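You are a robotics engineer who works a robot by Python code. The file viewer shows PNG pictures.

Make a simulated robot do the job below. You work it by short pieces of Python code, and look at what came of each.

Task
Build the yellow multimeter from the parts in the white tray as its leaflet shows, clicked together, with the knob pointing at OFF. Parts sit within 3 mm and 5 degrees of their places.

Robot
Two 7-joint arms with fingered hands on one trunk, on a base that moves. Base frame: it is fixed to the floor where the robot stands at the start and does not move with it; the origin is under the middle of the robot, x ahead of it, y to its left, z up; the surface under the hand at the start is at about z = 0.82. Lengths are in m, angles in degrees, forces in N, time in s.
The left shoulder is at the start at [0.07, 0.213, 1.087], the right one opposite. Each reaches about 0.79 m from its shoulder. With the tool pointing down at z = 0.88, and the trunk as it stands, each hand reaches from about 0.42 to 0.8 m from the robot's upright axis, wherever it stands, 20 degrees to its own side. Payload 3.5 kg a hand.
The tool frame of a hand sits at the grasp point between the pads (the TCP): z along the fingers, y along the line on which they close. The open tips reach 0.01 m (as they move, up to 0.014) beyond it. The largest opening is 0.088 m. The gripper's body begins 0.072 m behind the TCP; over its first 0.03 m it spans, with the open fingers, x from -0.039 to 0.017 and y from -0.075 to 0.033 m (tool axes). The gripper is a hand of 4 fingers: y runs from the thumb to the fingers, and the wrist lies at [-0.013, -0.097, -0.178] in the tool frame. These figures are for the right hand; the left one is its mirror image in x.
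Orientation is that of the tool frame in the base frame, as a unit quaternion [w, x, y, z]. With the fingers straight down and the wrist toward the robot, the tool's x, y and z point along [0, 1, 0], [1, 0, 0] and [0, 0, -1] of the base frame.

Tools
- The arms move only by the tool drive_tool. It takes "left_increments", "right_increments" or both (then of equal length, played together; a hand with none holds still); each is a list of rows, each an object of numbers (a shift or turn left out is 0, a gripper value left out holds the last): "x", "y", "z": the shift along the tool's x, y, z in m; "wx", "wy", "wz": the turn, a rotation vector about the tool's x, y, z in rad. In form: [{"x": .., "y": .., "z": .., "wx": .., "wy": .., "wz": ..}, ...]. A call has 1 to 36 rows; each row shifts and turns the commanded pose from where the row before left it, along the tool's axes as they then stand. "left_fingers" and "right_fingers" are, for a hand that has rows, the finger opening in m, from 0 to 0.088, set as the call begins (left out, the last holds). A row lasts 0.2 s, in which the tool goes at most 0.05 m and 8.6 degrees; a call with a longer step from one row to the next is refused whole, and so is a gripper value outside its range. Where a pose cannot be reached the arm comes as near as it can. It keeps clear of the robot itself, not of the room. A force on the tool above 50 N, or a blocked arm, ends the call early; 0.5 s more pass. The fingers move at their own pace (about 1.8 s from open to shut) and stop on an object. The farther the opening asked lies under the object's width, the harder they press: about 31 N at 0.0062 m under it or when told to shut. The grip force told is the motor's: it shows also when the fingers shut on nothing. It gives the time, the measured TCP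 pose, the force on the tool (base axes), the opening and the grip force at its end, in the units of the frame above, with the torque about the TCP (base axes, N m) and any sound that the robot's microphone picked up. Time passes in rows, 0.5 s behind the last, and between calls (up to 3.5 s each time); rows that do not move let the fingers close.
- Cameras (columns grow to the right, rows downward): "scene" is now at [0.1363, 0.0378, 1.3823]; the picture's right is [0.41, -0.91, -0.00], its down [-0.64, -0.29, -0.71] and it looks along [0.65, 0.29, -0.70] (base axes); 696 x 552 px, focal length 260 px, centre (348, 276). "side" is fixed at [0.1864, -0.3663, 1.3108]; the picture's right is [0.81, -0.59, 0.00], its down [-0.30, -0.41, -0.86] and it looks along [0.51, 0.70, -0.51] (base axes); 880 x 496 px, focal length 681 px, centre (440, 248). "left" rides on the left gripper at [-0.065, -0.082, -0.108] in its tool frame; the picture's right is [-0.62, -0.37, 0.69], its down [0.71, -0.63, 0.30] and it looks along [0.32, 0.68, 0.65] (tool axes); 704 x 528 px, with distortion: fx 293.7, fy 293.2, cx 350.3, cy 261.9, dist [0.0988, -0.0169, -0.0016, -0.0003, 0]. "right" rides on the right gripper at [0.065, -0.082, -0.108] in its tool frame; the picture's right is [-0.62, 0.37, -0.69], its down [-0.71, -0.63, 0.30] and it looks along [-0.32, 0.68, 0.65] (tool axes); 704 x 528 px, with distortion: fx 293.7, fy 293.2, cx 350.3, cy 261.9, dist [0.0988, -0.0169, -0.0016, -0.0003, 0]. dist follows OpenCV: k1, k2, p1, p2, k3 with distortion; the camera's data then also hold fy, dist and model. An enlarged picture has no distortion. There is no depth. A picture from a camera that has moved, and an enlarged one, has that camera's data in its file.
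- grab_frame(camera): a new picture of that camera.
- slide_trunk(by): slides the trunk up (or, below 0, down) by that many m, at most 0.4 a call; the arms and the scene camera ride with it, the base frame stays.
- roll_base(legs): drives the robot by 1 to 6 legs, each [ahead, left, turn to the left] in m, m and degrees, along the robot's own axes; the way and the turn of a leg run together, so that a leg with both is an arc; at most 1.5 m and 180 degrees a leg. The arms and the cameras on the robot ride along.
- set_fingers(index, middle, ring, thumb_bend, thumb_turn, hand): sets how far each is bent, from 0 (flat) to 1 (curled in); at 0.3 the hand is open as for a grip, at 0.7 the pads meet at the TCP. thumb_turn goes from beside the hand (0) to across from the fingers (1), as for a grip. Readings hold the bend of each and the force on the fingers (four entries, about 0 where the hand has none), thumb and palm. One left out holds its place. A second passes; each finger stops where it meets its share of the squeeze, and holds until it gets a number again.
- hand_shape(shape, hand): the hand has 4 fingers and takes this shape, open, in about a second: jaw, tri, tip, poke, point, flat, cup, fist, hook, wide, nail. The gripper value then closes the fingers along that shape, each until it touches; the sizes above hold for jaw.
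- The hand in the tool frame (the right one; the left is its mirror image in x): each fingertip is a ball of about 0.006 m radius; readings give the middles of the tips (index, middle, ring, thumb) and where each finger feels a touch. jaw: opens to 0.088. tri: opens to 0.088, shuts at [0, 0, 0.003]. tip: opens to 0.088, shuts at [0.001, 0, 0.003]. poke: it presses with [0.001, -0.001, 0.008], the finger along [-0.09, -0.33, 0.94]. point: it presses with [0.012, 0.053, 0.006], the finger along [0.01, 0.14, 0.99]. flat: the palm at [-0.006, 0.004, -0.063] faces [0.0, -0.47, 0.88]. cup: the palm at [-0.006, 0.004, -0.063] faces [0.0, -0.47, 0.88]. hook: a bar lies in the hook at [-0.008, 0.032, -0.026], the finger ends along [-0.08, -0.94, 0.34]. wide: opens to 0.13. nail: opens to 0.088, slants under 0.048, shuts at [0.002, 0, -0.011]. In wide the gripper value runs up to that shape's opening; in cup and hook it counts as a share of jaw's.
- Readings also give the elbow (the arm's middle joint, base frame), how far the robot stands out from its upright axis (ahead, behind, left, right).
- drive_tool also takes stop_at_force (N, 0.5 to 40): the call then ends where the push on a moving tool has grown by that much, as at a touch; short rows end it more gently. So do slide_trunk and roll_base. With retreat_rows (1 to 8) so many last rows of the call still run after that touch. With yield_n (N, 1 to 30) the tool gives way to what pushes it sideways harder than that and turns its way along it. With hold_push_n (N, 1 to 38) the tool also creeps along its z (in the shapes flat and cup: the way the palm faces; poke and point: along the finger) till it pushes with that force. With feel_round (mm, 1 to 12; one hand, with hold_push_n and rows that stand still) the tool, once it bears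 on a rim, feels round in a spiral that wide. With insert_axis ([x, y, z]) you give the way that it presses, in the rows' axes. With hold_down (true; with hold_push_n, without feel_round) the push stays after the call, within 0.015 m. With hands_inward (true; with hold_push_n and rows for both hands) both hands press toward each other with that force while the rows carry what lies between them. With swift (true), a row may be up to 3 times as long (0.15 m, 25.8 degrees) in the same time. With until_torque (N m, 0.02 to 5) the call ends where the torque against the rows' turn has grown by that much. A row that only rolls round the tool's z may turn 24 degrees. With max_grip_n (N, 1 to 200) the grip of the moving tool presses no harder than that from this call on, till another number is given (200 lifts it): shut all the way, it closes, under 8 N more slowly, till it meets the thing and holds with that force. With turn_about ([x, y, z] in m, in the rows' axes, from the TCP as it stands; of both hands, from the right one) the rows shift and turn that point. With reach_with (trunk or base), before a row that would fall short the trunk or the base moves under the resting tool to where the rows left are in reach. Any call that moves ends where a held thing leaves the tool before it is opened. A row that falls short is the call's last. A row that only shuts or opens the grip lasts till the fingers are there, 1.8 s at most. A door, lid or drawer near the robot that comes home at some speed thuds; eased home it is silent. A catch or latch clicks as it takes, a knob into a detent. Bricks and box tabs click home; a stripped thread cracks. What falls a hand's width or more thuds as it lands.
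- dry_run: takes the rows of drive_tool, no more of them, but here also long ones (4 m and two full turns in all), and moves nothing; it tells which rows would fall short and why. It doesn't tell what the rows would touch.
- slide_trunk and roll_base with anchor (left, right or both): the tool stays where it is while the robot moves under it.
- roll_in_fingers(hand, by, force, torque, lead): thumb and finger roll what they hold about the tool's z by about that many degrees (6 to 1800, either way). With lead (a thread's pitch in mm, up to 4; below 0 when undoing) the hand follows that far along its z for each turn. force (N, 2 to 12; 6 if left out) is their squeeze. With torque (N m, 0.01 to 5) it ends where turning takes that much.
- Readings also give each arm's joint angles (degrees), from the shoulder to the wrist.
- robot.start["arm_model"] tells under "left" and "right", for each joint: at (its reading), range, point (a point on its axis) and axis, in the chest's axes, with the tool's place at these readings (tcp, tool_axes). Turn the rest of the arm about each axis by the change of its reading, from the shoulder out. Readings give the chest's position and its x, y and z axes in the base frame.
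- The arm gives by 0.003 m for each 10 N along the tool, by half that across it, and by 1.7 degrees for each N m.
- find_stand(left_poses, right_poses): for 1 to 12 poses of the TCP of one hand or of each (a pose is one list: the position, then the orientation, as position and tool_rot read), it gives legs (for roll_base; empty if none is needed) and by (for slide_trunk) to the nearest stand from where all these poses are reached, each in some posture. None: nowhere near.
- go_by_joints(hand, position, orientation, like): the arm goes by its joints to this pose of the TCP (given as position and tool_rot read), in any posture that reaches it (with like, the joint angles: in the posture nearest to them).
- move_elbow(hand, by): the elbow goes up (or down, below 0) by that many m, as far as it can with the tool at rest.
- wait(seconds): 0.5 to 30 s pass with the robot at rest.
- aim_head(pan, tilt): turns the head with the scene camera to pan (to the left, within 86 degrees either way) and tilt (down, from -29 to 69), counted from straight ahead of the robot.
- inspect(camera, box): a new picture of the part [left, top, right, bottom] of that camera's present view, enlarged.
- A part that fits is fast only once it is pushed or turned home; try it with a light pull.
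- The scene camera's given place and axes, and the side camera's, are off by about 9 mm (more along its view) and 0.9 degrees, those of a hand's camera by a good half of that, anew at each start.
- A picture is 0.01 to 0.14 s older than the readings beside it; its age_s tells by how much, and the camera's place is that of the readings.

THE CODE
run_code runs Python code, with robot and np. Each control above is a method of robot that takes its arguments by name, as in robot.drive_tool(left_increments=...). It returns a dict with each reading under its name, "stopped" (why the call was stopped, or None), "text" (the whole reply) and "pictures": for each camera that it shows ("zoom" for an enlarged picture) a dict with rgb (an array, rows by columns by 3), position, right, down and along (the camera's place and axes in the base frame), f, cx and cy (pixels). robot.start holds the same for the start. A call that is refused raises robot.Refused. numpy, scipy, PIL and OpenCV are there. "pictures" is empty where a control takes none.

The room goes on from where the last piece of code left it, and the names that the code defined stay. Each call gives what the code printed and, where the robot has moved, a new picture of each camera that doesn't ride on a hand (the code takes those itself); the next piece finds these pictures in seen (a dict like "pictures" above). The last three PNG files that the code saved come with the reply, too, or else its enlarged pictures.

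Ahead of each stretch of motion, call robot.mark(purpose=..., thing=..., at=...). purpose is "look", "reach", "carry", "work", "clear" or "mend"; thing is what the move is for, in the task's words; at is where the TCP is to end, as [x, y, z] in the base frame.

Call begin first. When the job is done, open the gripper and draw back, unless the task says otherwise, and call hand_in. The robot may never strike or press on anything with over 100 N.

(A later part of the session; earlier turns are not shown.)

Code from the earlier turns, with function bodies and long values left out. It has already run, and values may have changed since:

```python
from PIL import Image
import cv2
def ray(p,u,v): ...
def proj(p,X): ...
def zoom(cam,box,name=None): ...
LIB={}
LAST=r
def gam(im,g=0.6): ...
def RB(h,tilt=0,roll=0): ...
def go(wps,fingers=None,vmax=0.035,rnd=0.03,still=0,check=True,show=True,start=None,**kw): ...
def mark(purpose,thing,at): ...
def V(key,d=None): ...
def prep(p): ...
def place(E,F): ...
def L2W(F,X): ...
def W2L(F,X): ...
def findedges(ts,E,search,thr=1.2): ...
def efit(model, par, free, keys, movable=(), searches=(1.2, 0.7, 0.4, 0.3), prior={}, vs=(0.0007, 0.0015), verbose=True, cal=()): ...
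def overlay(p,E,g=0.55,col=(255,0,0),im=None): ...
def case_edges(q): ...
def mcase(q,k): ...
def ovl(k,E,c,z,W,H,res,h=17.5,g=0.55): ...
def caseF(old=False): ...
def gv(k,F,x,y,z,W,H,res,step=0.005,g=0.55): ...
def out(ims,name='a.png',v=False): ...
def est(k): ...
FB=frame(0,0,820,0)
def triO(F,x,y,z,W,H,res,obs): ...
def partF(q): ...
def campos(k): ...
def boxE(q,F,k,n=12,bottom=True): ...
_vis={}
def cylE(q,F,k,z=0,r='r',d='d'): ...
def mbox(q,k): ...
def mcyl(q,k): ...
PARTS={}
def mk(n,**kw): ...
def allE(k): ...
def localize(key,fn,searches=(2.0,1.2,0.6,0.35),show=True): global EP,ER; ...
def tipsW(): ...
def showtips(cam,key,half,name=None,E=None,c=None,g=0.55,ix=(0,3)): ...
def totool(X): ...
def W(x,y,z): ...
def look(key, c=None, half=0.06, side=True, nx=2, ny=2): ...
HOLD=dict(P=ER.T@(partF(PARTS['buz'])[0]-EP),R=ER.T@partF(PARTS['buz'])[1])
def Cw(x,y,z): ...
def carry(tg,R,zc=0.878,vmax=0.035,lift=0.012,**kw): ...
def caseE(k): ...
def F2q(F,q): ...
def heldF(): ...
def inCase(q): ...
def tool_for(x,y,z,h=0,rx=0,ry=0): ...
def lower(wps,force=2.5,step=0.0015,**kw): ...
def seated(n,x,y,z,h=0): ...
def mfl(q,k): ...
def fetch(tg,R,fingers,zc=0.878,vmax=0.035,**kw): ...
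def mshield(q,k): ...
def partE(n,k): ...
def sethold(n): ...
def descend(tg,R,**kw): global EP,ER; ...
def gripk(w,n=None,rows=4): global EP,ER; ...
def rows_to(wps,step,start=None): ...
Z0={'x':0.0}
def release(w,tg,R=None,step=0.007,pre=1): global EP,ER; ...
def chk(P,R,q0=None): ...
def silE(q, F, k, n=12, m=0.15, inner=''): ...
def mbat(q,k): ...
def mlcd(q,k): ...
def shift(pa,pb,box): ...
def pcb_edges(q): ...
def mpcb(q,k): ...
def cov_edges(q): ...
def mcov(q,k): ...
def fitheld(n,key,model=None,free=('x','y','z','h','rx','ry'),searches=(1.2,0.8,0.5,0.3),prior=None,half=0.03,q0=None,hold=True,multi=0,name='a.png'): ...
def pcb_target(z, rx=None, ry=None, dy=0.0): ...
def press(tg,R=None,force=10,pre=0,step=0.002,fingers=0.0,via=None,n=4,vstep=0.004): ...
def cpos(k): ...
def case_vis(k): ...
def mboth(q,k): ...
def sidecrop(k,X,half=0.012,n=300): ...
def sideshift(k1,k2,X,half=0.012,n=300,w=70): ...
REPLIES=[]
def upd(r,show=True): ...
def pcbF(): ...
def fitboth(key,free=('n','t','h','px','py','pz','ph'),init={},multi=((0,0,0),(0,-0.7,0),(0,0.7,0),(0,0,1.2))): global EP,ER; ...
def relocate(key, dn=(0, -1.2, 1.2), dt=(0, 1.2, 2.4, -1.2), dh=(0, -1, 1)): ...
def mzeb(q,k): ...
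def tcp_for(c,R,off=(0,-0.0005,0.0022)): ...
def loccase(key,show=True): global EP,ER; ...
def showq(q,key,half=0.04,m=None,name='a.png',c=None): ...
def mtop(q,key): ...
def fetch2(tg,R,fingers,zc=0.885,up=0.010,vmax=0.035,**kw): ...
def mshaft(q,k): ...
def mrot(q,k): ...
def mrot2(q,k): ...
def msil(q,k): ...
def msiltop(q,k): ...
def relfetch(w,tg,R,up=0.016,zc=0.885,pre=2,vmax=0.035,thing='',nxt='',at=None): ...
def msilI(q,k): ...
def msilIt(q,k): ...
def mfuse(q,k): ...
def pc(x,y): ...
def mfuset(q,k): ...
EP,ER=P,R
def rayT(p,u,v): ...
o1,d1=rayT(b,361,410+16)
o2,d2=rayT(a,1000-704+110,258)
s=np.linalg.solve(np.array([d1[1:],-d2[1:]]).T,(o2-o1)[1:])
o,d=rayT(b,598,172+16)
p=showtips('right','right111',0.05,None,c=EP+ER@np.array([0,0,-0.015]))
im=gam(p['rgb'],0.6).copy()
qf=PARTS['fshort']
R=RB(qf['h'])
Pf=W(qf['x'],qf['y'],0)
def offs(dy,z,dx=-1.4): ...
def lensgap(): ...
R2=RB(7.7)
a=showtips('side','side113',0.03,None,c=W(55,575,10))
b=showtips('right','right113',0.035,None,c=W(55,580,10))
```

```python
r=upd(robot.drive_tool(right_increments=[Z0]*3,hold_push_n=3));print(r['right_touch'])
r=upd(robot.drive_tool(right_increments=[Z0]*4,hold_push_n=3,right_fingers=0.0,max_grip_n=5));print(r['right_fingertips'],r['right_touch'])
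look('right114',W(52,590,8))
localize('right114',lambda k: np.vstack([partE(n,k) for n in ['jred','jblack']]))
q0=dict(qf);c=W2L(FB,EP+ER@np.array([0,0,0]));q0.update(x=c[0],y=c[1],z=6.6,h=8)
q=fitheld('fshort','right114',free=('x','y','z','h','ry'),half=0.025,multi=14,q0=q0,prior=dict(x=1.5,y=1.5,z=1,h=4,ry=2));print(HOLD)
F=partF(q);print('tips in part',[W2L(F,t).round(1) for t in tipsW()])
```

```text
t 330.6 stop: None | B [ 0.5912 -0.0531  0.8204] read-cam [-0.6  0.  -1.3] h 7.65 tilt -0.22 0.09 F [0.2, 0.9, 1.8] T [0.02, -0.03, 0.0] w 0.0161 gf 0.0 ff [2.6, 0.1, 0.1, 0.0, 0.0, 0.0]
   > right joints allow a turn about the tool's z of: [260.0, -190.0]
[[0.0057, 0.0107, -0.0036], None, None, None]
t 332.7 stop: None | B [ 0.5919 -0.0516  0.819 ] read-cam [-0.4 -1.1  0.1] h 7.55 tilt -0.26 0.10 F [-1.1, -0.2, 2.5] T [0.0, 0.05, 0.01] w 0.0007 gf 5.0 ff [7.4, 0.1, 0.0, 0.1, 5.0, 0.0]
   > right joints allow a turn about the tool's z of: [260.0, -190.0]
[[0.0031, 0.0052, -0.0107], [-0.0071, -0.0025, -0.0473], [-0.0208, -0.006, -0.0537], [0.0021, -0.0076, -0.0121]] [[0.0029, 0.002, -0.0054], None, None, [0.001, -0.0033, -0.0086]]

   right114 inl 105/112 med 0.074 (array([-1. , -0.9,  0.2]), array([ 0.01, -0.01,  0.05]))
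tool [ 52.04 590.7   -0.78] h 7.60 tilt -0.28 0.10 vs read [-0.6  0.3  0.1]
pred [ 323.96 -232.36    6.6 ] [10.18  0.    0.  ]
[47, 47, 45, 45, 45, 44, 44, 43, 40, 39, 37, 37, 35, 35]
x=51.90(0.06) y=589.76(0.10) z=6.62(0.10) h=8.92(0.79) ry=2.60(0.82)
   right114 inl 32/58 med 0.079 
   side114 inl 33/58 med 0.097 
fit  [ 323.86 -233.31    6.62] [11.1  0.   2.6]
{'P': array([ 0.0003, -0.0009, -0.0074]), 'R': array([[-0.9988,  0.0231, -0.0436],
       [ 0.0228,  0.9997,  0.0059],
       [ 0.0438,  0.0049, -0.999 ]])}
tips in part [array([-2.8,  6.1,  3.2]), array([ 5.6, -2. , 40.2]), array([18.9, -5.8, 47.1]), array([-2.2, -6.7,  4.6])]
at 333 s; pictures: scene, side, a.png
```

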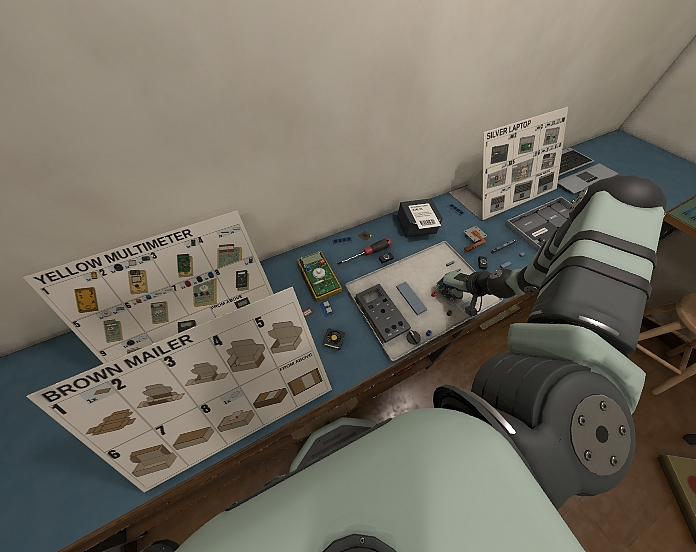

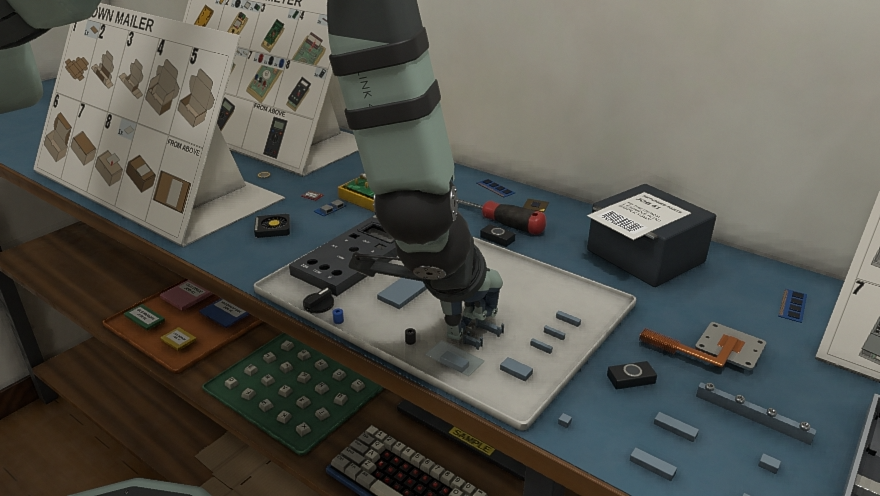

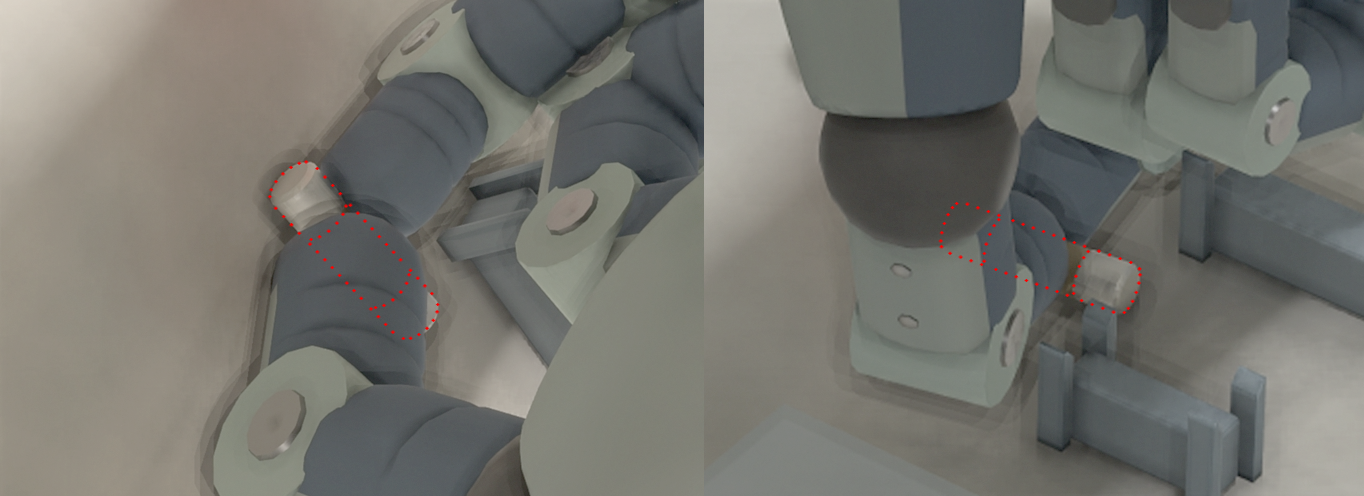

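```python
mark("carry","short fuse",Cw(19,-37,24))
r=upd(robot.drive_tool(right_increments=[{'z':-0.006},{'z':-0.008},{'z':-0.006},Z0]));print(r['right_fingertips'],r['right_touch'])
look('right115',W(52,590,26))
localize('right115',lambda k: np.vstack([partE(n,k) for n in ['jred','jblack']]))
q=fitheld('fshort','right115',free=('x','y','z','h','ry'),half=0.022,multi=14,prior=dict(x=1,y=1,z=1.5,h=4,ry=4));print(HOLD)
F=partF(q);print('tips in part',[W2L(F,t).round(1) for t in tipsW()])
```

```text
t 333.7 stop: None | B [ 0.5905 -0.053   0.8386] read-cam [-0.6  1.4 -0.7] h 7.54 tilt -0.17 0.07 F [0.4, 1.0, -0.3] T [0.01, -0.04, 0.0] w 0.0 gf 5.3 ff [3.9, 0.0, 0.0, 0.0, 3.8, 0.0]
   > right joints allow a turn about the tool's z of: [290.0, -180.0]
[[0.0032, 0.0053, -0.01], [-0.0071, -0.0019, -0.0476], [-0.0214, -0.0037, -0.0546], [0.0021, -0.0076, -0.0121]] [[0.0027, 0.001, -0.0067], None, None, [0.0022, -0.0028, -0.0068]]

   right115 inl 102/112 med 0.093 (array([ 0. ,  1. , -0.3]), array([ 0.02, -0.04,  0.05]))
tool [ 51.93 591.    18.3 ] h 7.59 tilt -0.21 0.07 vs read [ 0.8 -0.3  0.4]
pred [ 323.73 -233.01   25.7 ] [11.09 -0.07  2.58]
[45, 44, 40, 40, 38, 34, 33, 33, 32, 32, 30, 29, 28, 26]
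x=51.86(0.06) y=590.52(0.10) z=25.08(0.10) h=12.75(0.83) ry=-5.81(0.93)
   right115 inl 27/58 med 0.073 
   side115 inl 35/58 med 0.101 
fit  [ 323.79 -232.56   25.08] [14.93 -0.07 -5.81]
{'P': array([ 0.0001, -0.0004, -0.0068]), 'R': array([[-0.9907,  0.0899,  0.1021],
       [ 0.09  ,  0.9959, -0.0043],
       [-0.1021,  0.005 , -0.9948]])}
tips in part [array([-2.2,  6. ,  3.5]), array([11.2, -2.3, 39.9]), array([25.9, -5.4, 45.4]), array([-2. , -7. ,  5.5])]
at 334 s; pictures: scene, side, a.png
```

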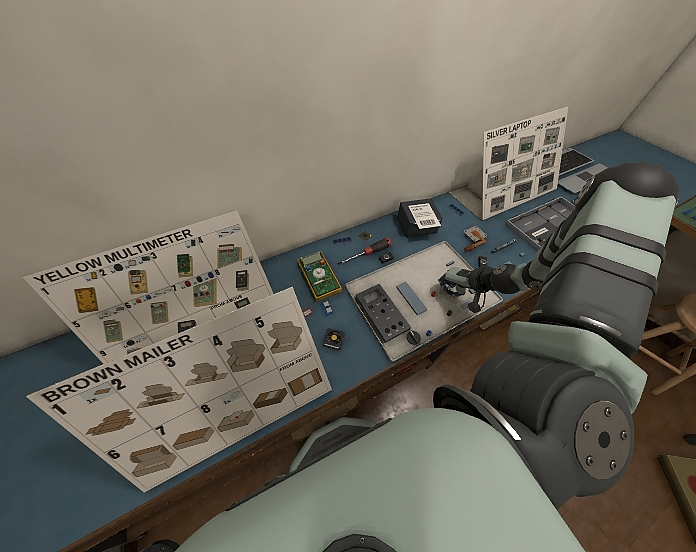

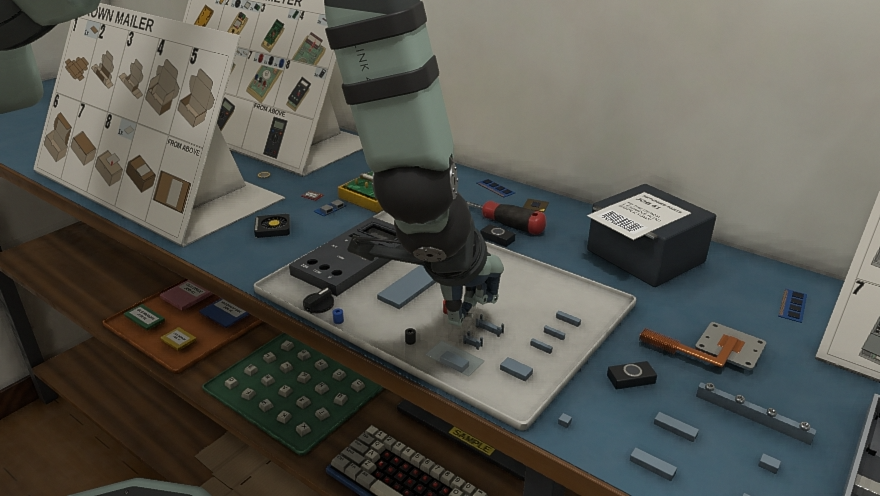

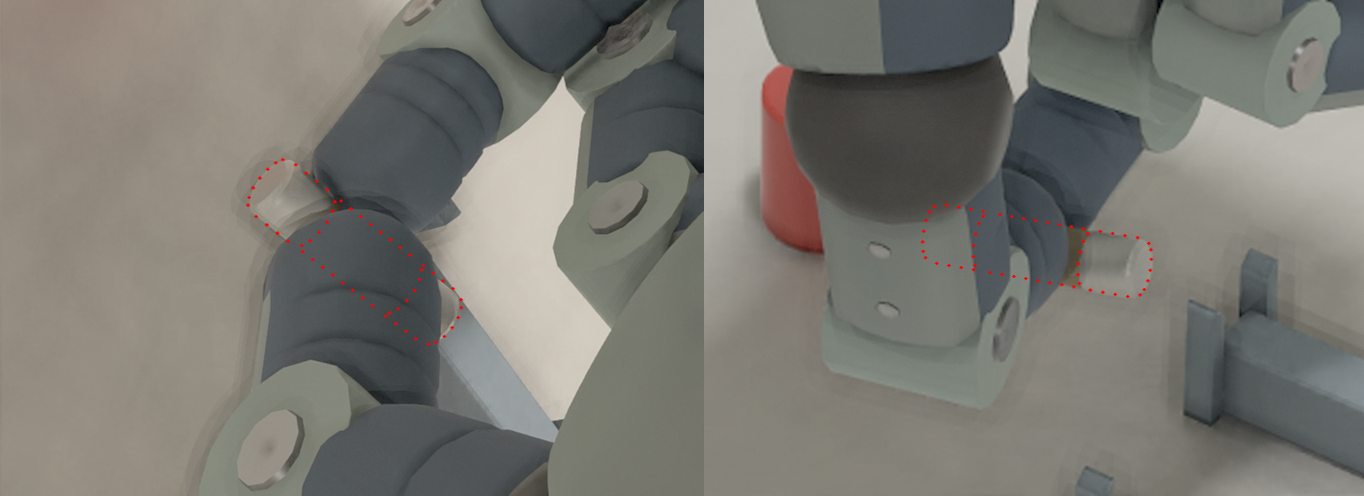

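```python
x,y=pc(19,-37)
tg,R=tool_for(x+0.7,y+1.0,39.5,0.33,-9,0)
print(FB[1].T@R,chk(tg,R))
mark("carry","short fuse",tool_for(x,y,31,0.33,-9,0)[0])
carry(tg,R,zc=0.870,lift=0.008,vmax=0.028)
look('right116',Cw(19,-37,32))
loccase('right116')
print(LAST['right_fingertips'],LAST['right_touch'])
q=fitheld('fshort','right116',free=('x','y','z','h','ry'),half=0.025,multi=14,prior=dict(x=1,y=1,z=1,h=3,ry=3));print(HOLD['P'])
```

```text
[[-0.9868  0.1217 -0.1069]
 [ 0.1367  0.9796 -0.1473]
 [ 0.0868 -0.16   -0.9833]] (array([ 99.,  27.,  46.,  89.,  35.,  15., -23.]), np.float64(0.0), array([0.58, 0.09, 1.25]), array([0.73, 0.23, 1.04]))
t 338.2 stop: None | B [0.7986 0.2427 0.8522] read-cam [-1.9  0.3  0.4] h -7.28 tilt 9.13 5.04 F [0.7, 0.5, 0.4] T [0.01, 0.02, 0.01] w 0.0 gf 4.8 ff [4.4, 0.0, 0.0, 0.0, 4.6, 0.1]
   > right joints allow a turn about the tool's z of: [100.0, -100.0]
score 244 tool in case [ 18.87 -37.16  32.51] vs read [-0.1  1.9 -0.1]
[[0.0032, 0.0053, -0.01], [-0.0071, -0.0019, -0.0476], [-0.0214, -0.0037, -0.0546], [0.0022, -0.0083, -0.0107]] [[0.0007, 0.0013, -0.0077], None, None, [0.0017, -0.0036, -0.0076]]
pred [ 19.38 -36.57  39.26] [ 0.24 -8.97  0.08]
[49, 47, 47, 47, 47, 46, 46, 46, 46, 45, 42, 40, 39, 35]
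x=-245.07(0.07) y=798.43(0.06) z=38.59(0.08) h=-3.28(0.56) ry=-5.96(0.72)
   right116 inl 36/58 med 0.092 
   side116 inl 40/58 med 0.133 
fit  [ 19.16 -36.09  38.59] [-1.57 -8.95 -6.  ]
[ 0.0004  0.0001 -0.0062]
at 338 s; pictures: scene, side, a.png
```

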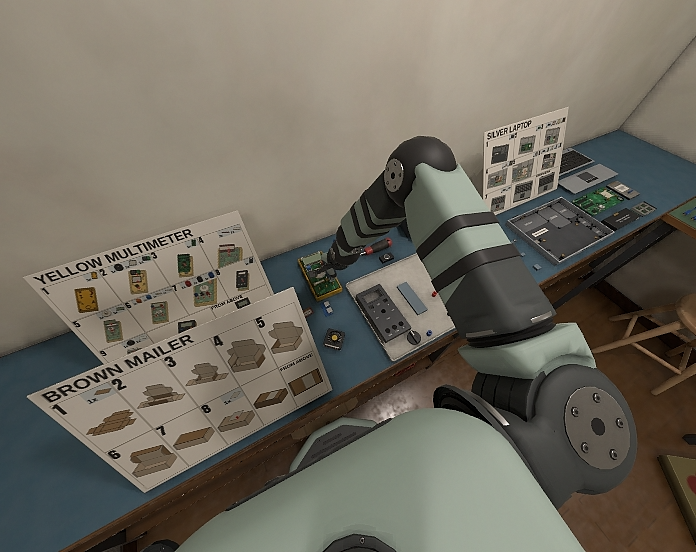

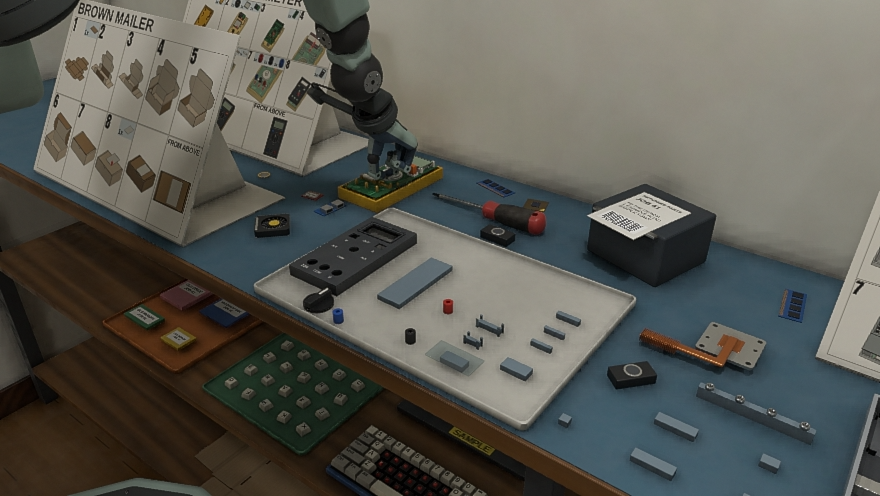

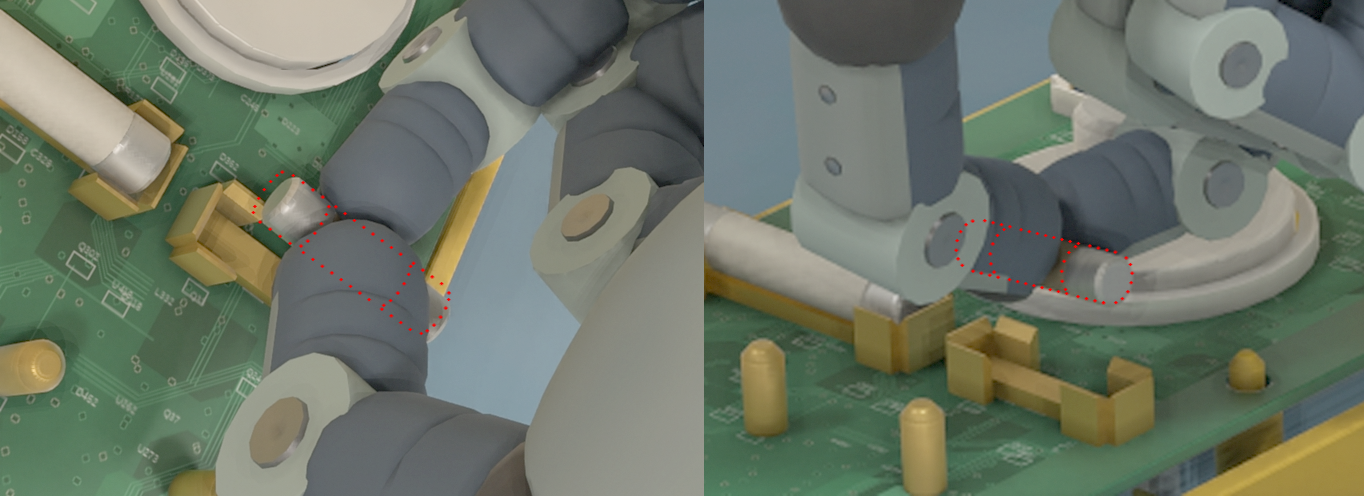

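```python
c=partF(q)[0]
b=showtips('right','right116',0.012,None,c=c);a=showtips('side','side116',0.012,None,c=c)
LIB['right116'].insert(0,zoom('right',[0,0,1,1]) if False else LIB['right116'][0])
LIB['right116'].pop(0)
out([gam(b['rgb'],0.55)[16:512],gam(a['rgb'],0.55)[:,110:770]],'b.png')
def mfuse_e(q,k):
    E=mfuse(q,k);F=partF(q);key=(k,'fe')
    if key not in _vis:
        xl=(E[:,:3]-F[0])@F[1][:,0]*1000
        _vis[key]=(xl<-5.5)|(xl>9.0) if k.startswith('right') else (xl>4.0)
    return E[_vis[key]]
res=[]
rng=np.random.default_rng(1)
for i in range(30):
    qq=dict(q)
    for f,s in dict(x=1,y=0.8,z=0.8,h=4,ry=4).items(): qq[f]+=rng.normal()*s
    qq=efit(mfuse_e,qq,['x','y','z','h','ry'],['right116','side116'],searches=(1.2,0.8,0.5,0.3),verbose=False);s=0
    for k in ('right116','side116'):
        E=mfuse_e(qq,k);o=findedges(V(k),E,0.3);p=V(k)[0];ok=~np.isnan(o[:,0]);Xc=(E[ok,:3]-p['position'])@np.stack([p['right'],p['down'],p['along']],1)
        e=((Xc[:,:2]-o[ok,:2]*Xc[:,2:])*o[ok,2:]).sum(1)*1000;s+=np.exp(-(e/0.15)**2).sum()
    res.append((s,qq))
res.sort(key=lambda t:-t[0])
for s,qq in res[:6]: print(round(s),*inCase(qq))
q=res[0][1]
out([overlay(b,mfuse(q,'right116'))[16:512],overlay(a,mfuse(q,'side116'))[:,110:770]],'a.png')
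```

```text
31 [ 19.55 -36.63  39.36] [ 0.66 -8.97 -0.3 ]
31 [ 19.57 -36.6   39.33] [ 0.57 -8.97 -0.58]
31 [ 19.56 -36.6   39.33] [ 0.68 -8.97 -0.47]
31 [ 19.55 -36.62  39.35] [ 0.77 -8.97 -0.24]
30 [ 19.55 -36.61  39.36] [ 0.82 -8.97 -0.32]
30 [ 19.13 -37.25  40.05] [ 0.12 -8.97  1.99]
at 338 s; pictures: b.png, a.png
```

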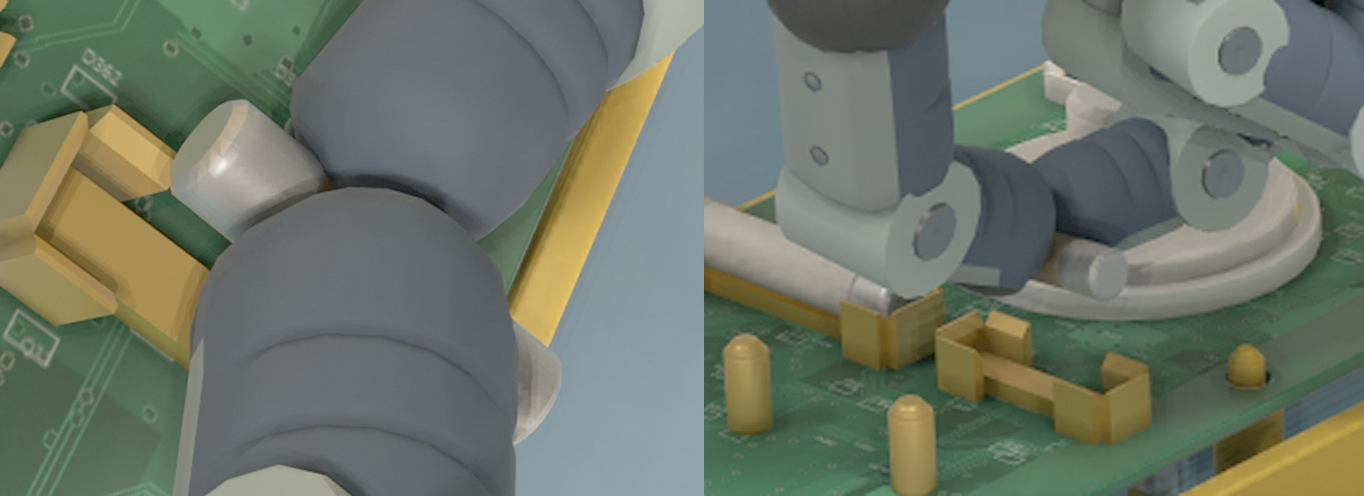

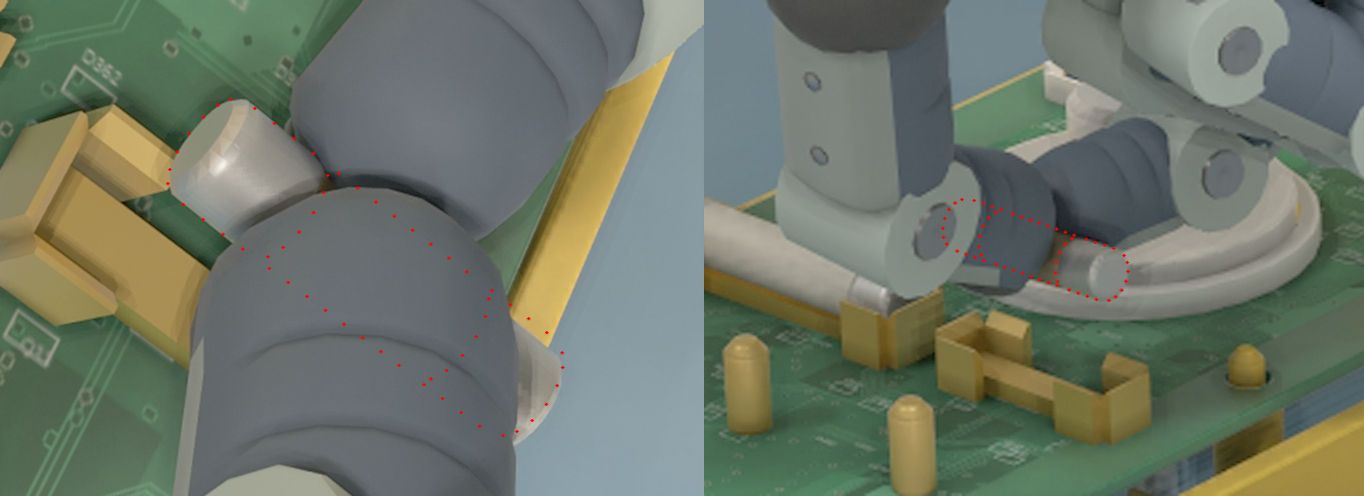

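```python
F=partF(q);HOLD.update(P=ER.T@(F[0]-EP),R=ER.T@F[1])
b_=tool_for(19.3,-36.7,28.5,0.66,-9,-0.6)
r=lower([b_],force=2.0,step=0.0015);print(r['right_touch'])
look('right117',Cw(19,-37,30))
loccase('right117')
def fitends(key,q,n=20,sd=dict(x=0.7,y=0.7,z=0.8,h=3,ry=3),m=None):
    m=m or mfuse_e;sk=key.replace('right','side');res=[];rng=np.random.default_rng(1)
    for i in range(n):
        qq=dict(q)
        for f,s in sd.items(): qq[f]+=rng.normal()*s*(i>0)
        qq=efit(m,qq,list(sd),[key,sk],searches=(1.0,0.7,0.5,0.3),verbose=False);s=0
        for k in (key,sk):
            E=m(qq,k);o=findedges(V(k),E,0.3);p=V(k)[0];ok=~np.isnan(o[:,0]);Xc=(E[ok,:3]-p['position'])@np.stack([p['right'],p['down'],p['along']],1)
            e=((Xc[:,:2]-o[ok,:2]*Xc[:,2:])*o[ok,2:]).sum(1)*1000;s+=np.exp(-(e/0.15)**2).sum()
        res.append((s,qq))
    res.sort(key=lambda t:-t[0])
    for s,qq in res[:4]: print(round(s),*inCase(qq))
    return res[0][1]
q0=F2q(heldF(),PARTS['fshort']);print(*inCase(q0))
q=fitends('right117',q0);showq(q,'right117',0.016)
```

```text
t 340.6 stop: stopped in row 10 (right hand): the force on the tool changed by as much as was asked; the commanded pose now lies on the row's line, as far along as the tool got | B [0.797  0.2441 0.8444] read-cam [-0.6 -0.7  0.1] h -7.20 tilt 9.28 4.85 F [0.0, 0.2, -0.4] T [0.0, -0.01, 0.0] w 0.0 gf 4.9 ff [5.6, 0.0, 0.0, 0.0, 4.7, 0.1]
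   > right joints allow a turn about the tool's z of: [80.0, -100.0]
   > stopped in row 10 (right hand): the force on the tool changed by as much as was asked; the commanded pose now lies on the row's line, as far along as the tool got
[[0.0015, 0.001, -0.0062], None, None, [0.0021, -0.0038, -0.0079]]
score 231 tool in case [ 18.61 -37.29  24.78] vs read [0.4 2.2 0.3]
[ 19.27 -36.74  31.63] [ 0.64 -9.14 -0.51]
34 [ 19.06 -37.28  31.42] [-2.42 -9.11 -6.96]
33 [ 19.05 -37.29  31.44] [-2.35 -9.12 -6.81]
33 [ 19.06 -37.28  31.43] [-2.42 -9.11 -6.94]
32 [ 19.04 -37.3   31.45] [-2.32 -9.12 -6.74]
at 341 s; pictures: scene, side, a.png
```

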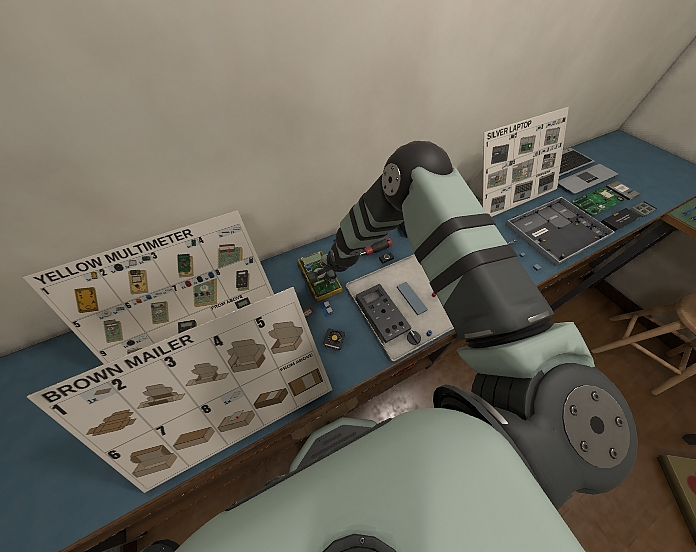

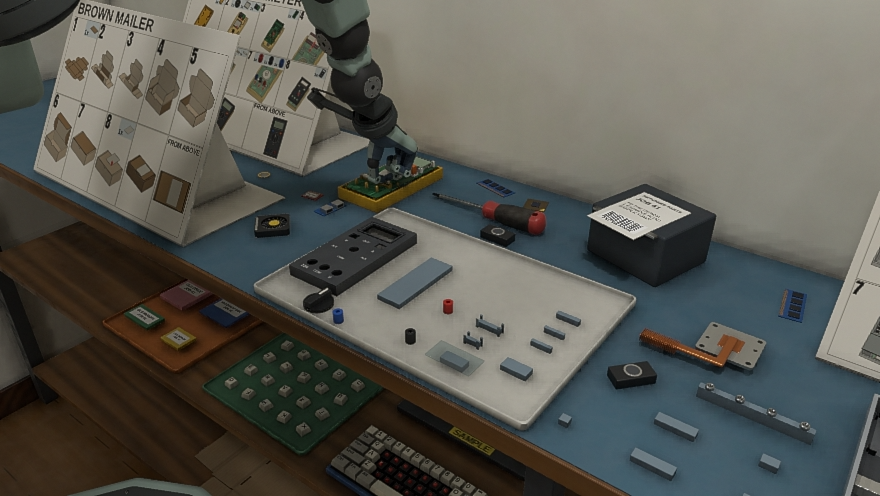

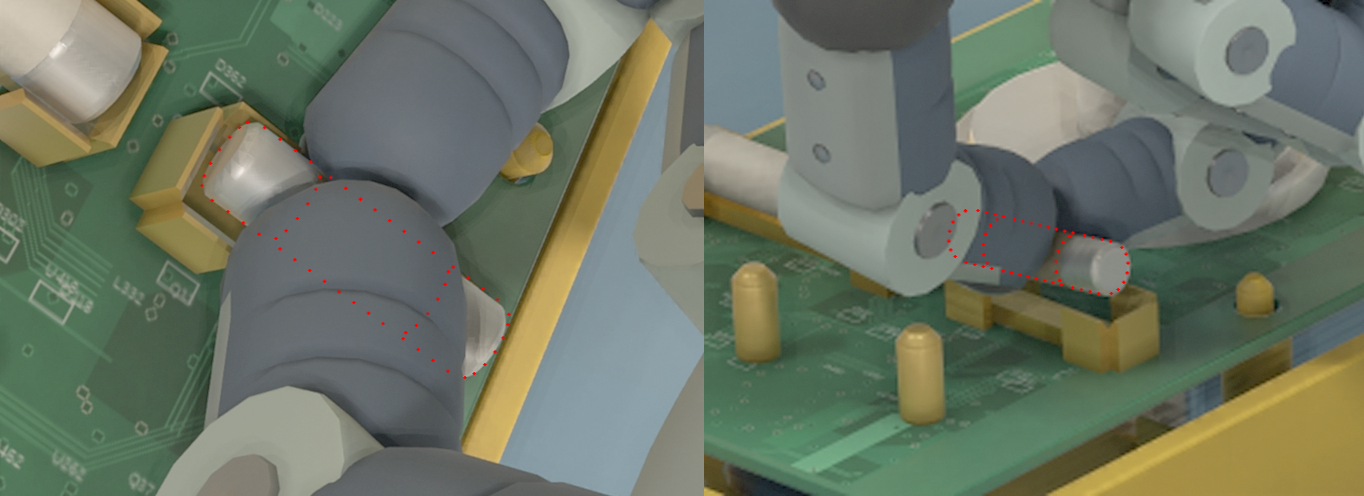

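```python
mark("clear","short fuse",EP+[0,0,0.009])
release(0.008,EP+[0,0,0.009],pre=3,step=0.005)
look('right118',Cw(19,-37,30))
loccase('right118');print(LAST['right_fingertips'])
q=fitends('right118',seated('fshort',19.2,-36.9,31.4,0),m=mfuse,sd=dict(x=0.7,y=0.7,z=1.2,h=3,ry=4));showq(q,'right118',0.018)
```

```text
t 343.2 stop: None | B [0.796  0.2436 0.8543] read-cam [ 0.3  0.5 -0.5] h -7.17 tilt 9.32 4.81 F [-0.4, -0.5, 0.6] T [0.0, 0.01, 0.02] w 0.0079 gf 0.1 ff [0.0, 0.0, 0.0, 0.0, 0.1, 0.0]
   > right joints allow a turn about the tool's z of: [110.0, -100.0]
score 236 tool in case [ 19.04 -37.75  34.15] vs read [-0.   1.3  0.3]
[[0.0033, 0.0095, -0.01], [-0.0065, -0.0027, -0.0398], [-0.021, -0.006, -0.0469], [0.0037, -0.0104, -0.0107]]
58 [ 19.21 -36.73  31.01] [ 1.76  0.   -7.23]
57 [ 20.1  -36.99  31.31] [-0.34  0.   -7.93]
54 [ 19.32 -36.69  30.92] [ 0.73 -0.   -8.5 ]
54 [ 19.39 -36.77  31.03] [ 0.89  0.   -7.75]
at 343 s; pictures: scene, side, a.png
```

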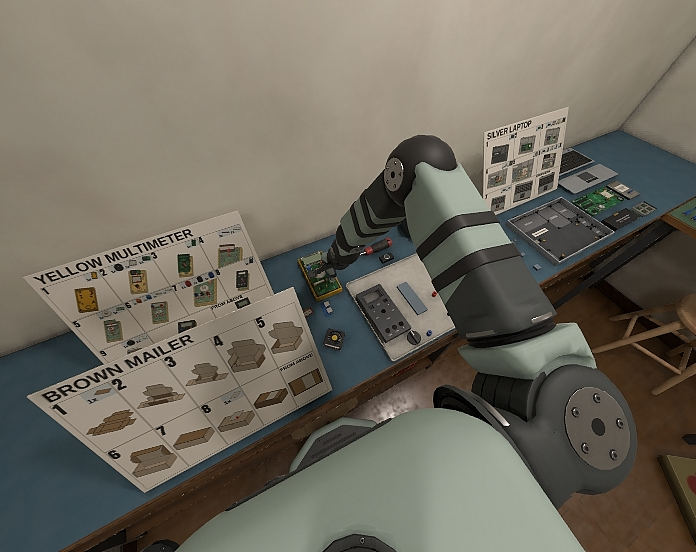

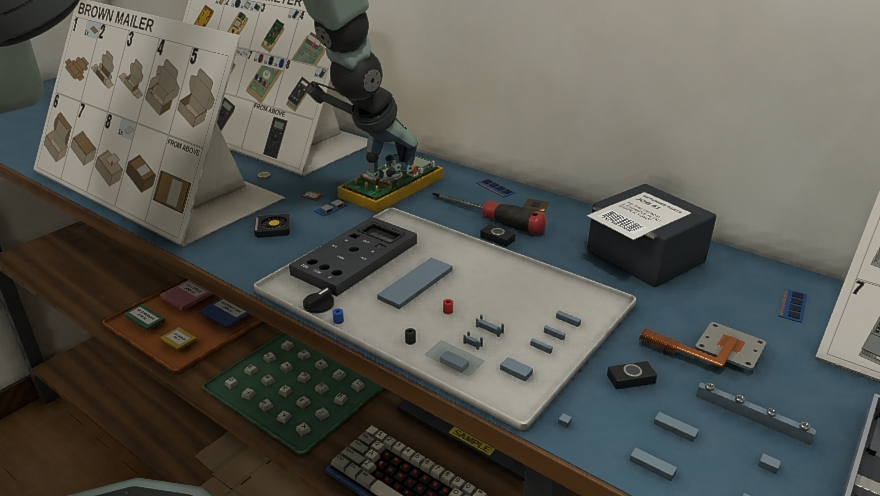

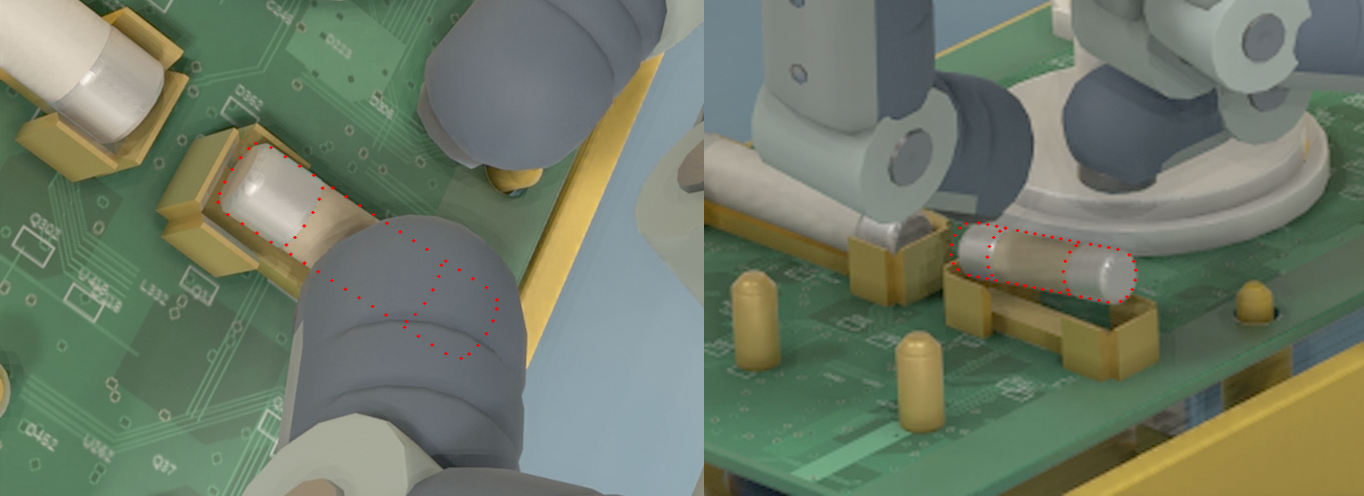

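```python
R=RB(-3.5,6,1.0)
def tcp_at(p,R,off): return p-R@np.array(off)/1000
off=(2.7,-0.4,-4.2)
mark("work","short fuse",tcp_at(Cw(20.2,-36.9,30),R,off))
r=press(tcp_at(Cw(20.0,-36.8,27.3),R,off),R,force=8,pre=1,step=0.0015,via=tcp_at(Cw(20.3,-36.8,37.5),R,off),vstep=0.002,n=4)
look('right119',Cw(19,-37,30))
loccase('right119');print(LAST['right_fingertips'],LAST['right_touch'])
q=fitends('right119',seated('fshort',19.2,-36.9,27.8,0),sd=dict(x=0.5,y=0.5,z=1.2,h=2,ry=3));showq(q,'right119',0.018)
```

```text
t 347.0 stop: None | B [0.8003 0.2393 0.8456] read-cam [-1.3  0.5 -0.5] h -3.47 tilt 5.73 1.00 F [-0.2, -0.5, 7.0] T [0.01, 0.01, 0.01] w 0.0 gf 3.5 ff [0.0, 0.0, 0.0, 0.0, 0.0, 0.1]
   > right joints allow a turn about the tool's z of: [90.0, -100.0]
score 210 tool in case [ 22.74 -35.48  25.18] vs read [-0.7  1.1  0.1]
Traceback (most recent call last):
  File "code187", line 7, in <module>
    loccase('right119');print(LAST['right_fingertips'],LAST['right_touch'])
                                                       ~~~~^^^^^^^^^^^^^^^
KeyError: 'right_touch'
at 348 s; pictures: scene, side, 1975_zoom.png, 1976_zoom.png, 1977_zoom.png
```

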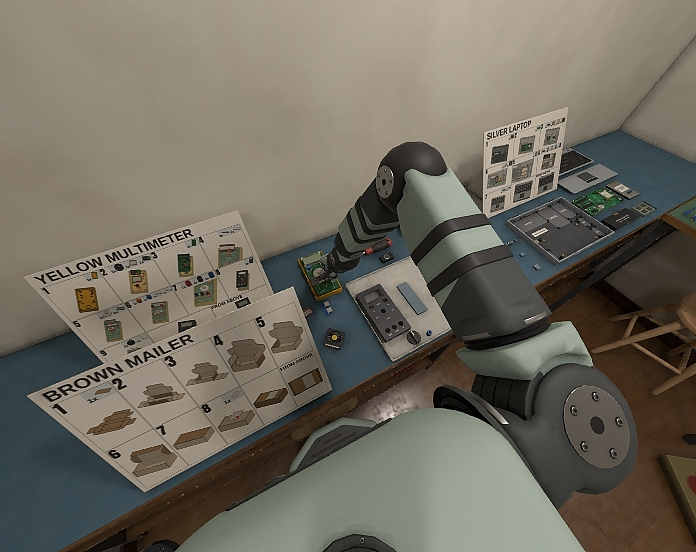

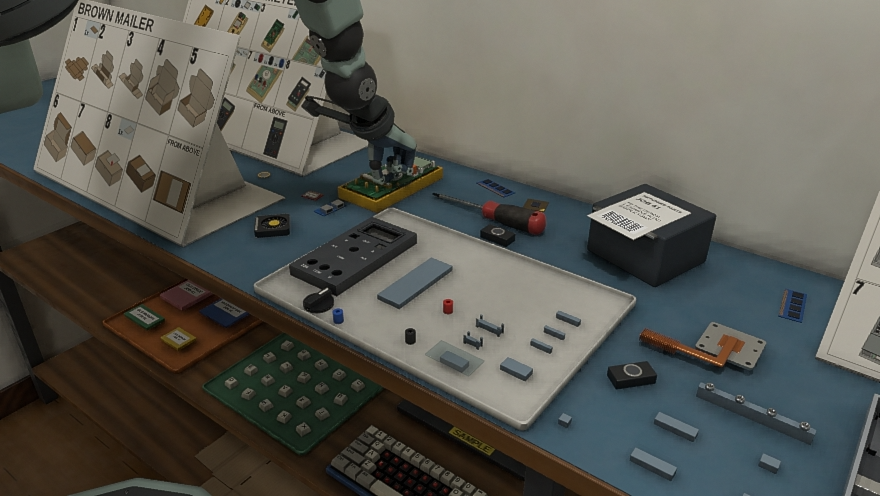

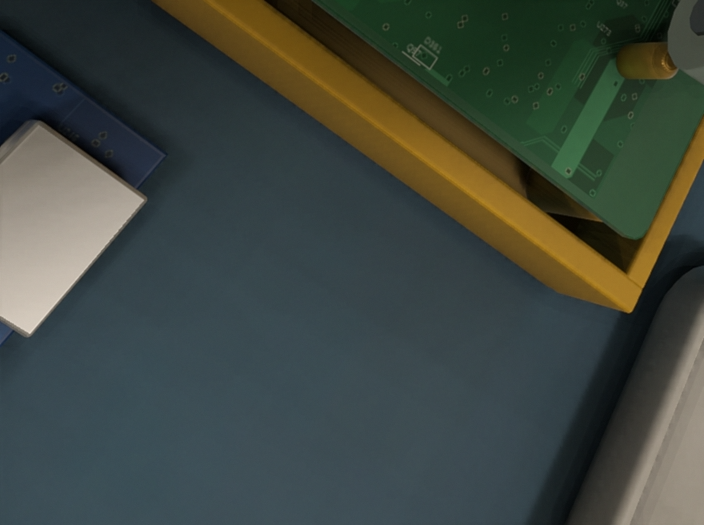

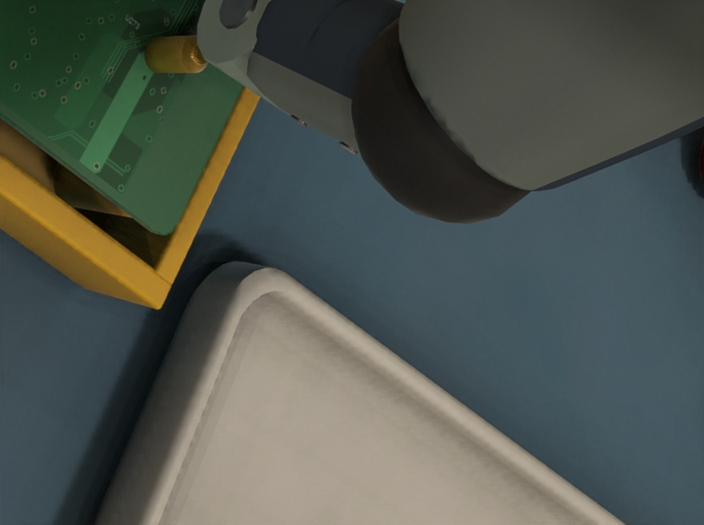

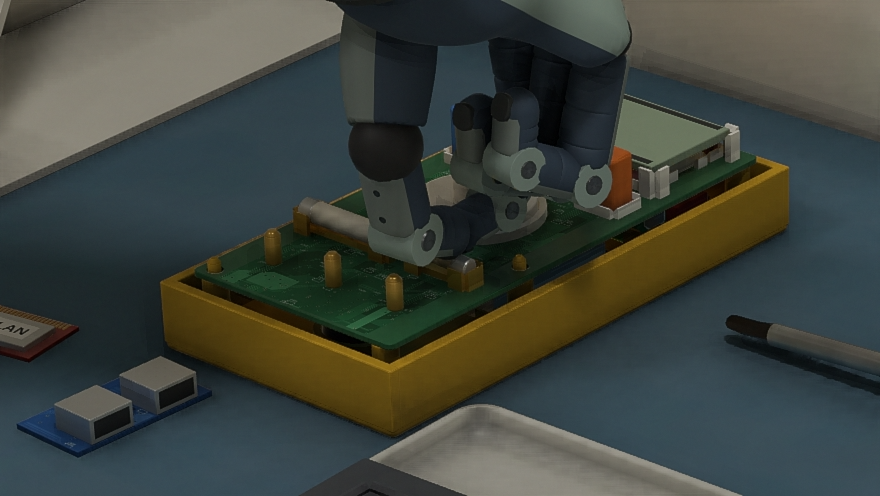

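```python
print(REPLIES[-1]['text'][-400:]);print(LAST['right_fingertips'])
look('right120',Cw(19,-37,30))
loccase('right120')
c=Cw(19,-37,28)
b=showtips('right','right120',0.016,None,c=c);a=showtips('side','side120',0.012,None,c=c)
q=seated('fshort',19.23,-36.8,27.55,0.33)
out([gam(b['rgb'],0.55)[16:512],gam(a['rgb'],0.55)[:,110:770]],'b.png')
out([overlay(b,mfuse(q,'right120'))[16:512],overlay(a,mfuse(q,'side120'))[:,110:770]],'a.png')
```

```text
, -2.9]
right_elbow: [0.5107, 0.3626, 1.2982]
right joints allow a turn about the tool's z of: [90.0, -100.0]
trunk travel left (down, up): [-0.789, 0.051]
robot x, y, heading: [0.1146, 0.4959, 14.1]
stands out: [0.598, 0.265, 0.431, 0.281]
chest position: [0.1122, 0.4981, 1.2264]
chest axes: [[0.969, 0.2472, -0.0019], [-0.2472, 0.969, -0.0004], [0.0017, 0.0009, 1.0]]
head pan, tilt: [-25.1, 54.9]
[[0.0035, 0.004, -0.0102], [-0.0068, -0.003, -0.0455], [-0.0213, -0.0038, -0.0526], [0.0026, -0.0045, -0.0126]]
score 210 tool in case [ 22.74 -35.47  25.2 ] vs read [-0.7  1.1  0.1]
at 348 s; pictures: b.png, a.png
```

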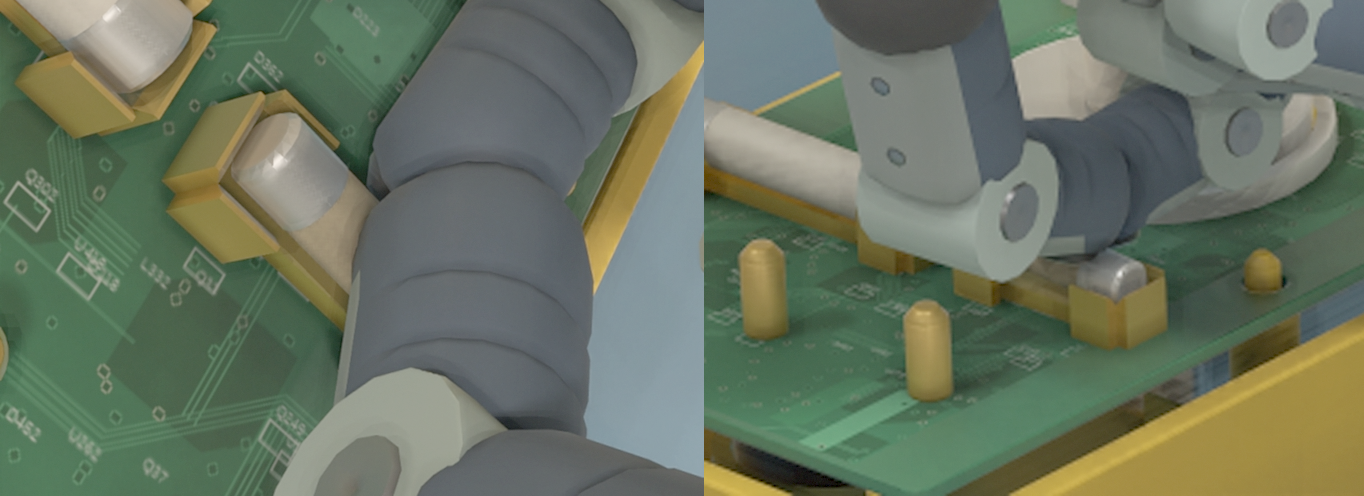

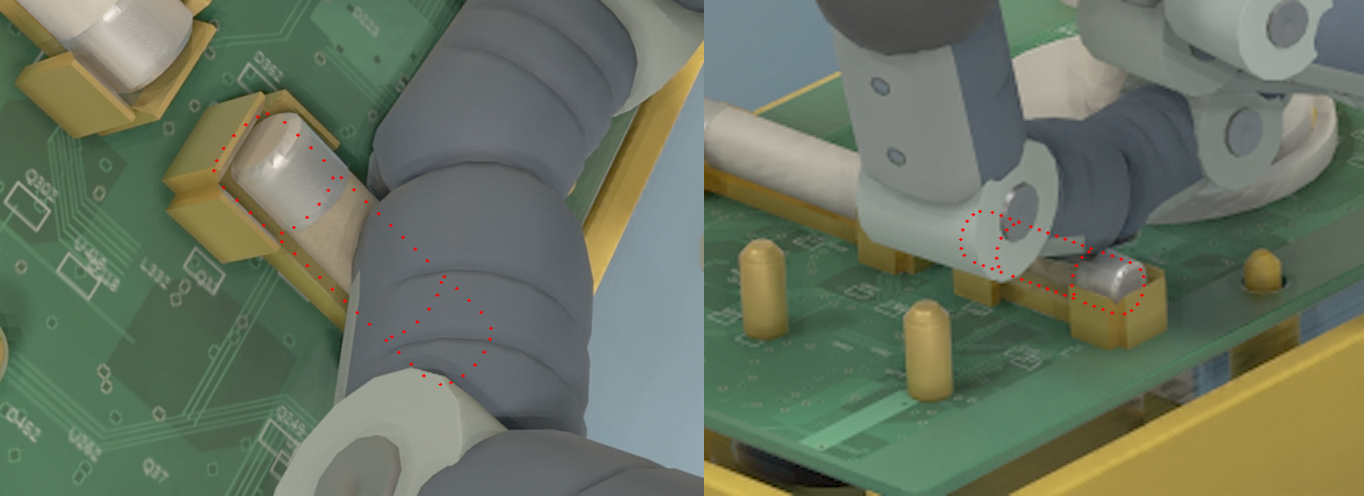

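```python
def mfuse_e2(q,k):
    E=mfuse(q,k);F=partF(q);key=(k,'fe2')
    if key not in _vis:
        L=(E[:,:3]-F[0])@F[1]*1000
        _vis[key]=((L[:,0]<-1.5)&(L[:,2]>-0.6)) if k.startswith('right') else ((L[:,0]>6.0)&(L[:,2]>0.3))
    return E[_vis[key]]
q0=seated('fshort',19.4,-36.8,28.6,0.33);q0['ry']=6
q=fitends('right120',q0,sd=dict(x=0.5,y=0.4,z=0.6,h=2,ry=2),m=mfuse_e2)
out([overlay(b,mfuse(q,'right120'))[16:512],overlay(a,mfuse(q,'side120'))[:,110:770]],'a.png')
F=partF(q);print([W2L(pcbF(),L2W(F,[s,0,0])).round(2) for s in (-10,10)],[W2L(pcbF(),t).round(1) for t in tipsW()])
```

```text
17 [ 19.72 -36.76  28.39] [-2.7   0.   -0.91]
17 [ 19.72 -36.75  28.4 ] [-2.53  0.   -0.73]
17 [ 19.7  -36.75  28.41] [-2.43  0.   -0.69]
17 [ 19.7  -36.75  28.39] [-2.52  0.   -0.77]
[array([  9.5 , -36.42,   5.27]), array([ 29.47, -37.48,   5.59])] [array([ 19.4, -30.6,  12. ]), array([ 30.2, -34.3,  47.7]), array([ 44.8, -34.8,  54.5]), array([ 20.1, -38.8,  15.3])]
at 348 s; pictures: a.png
```

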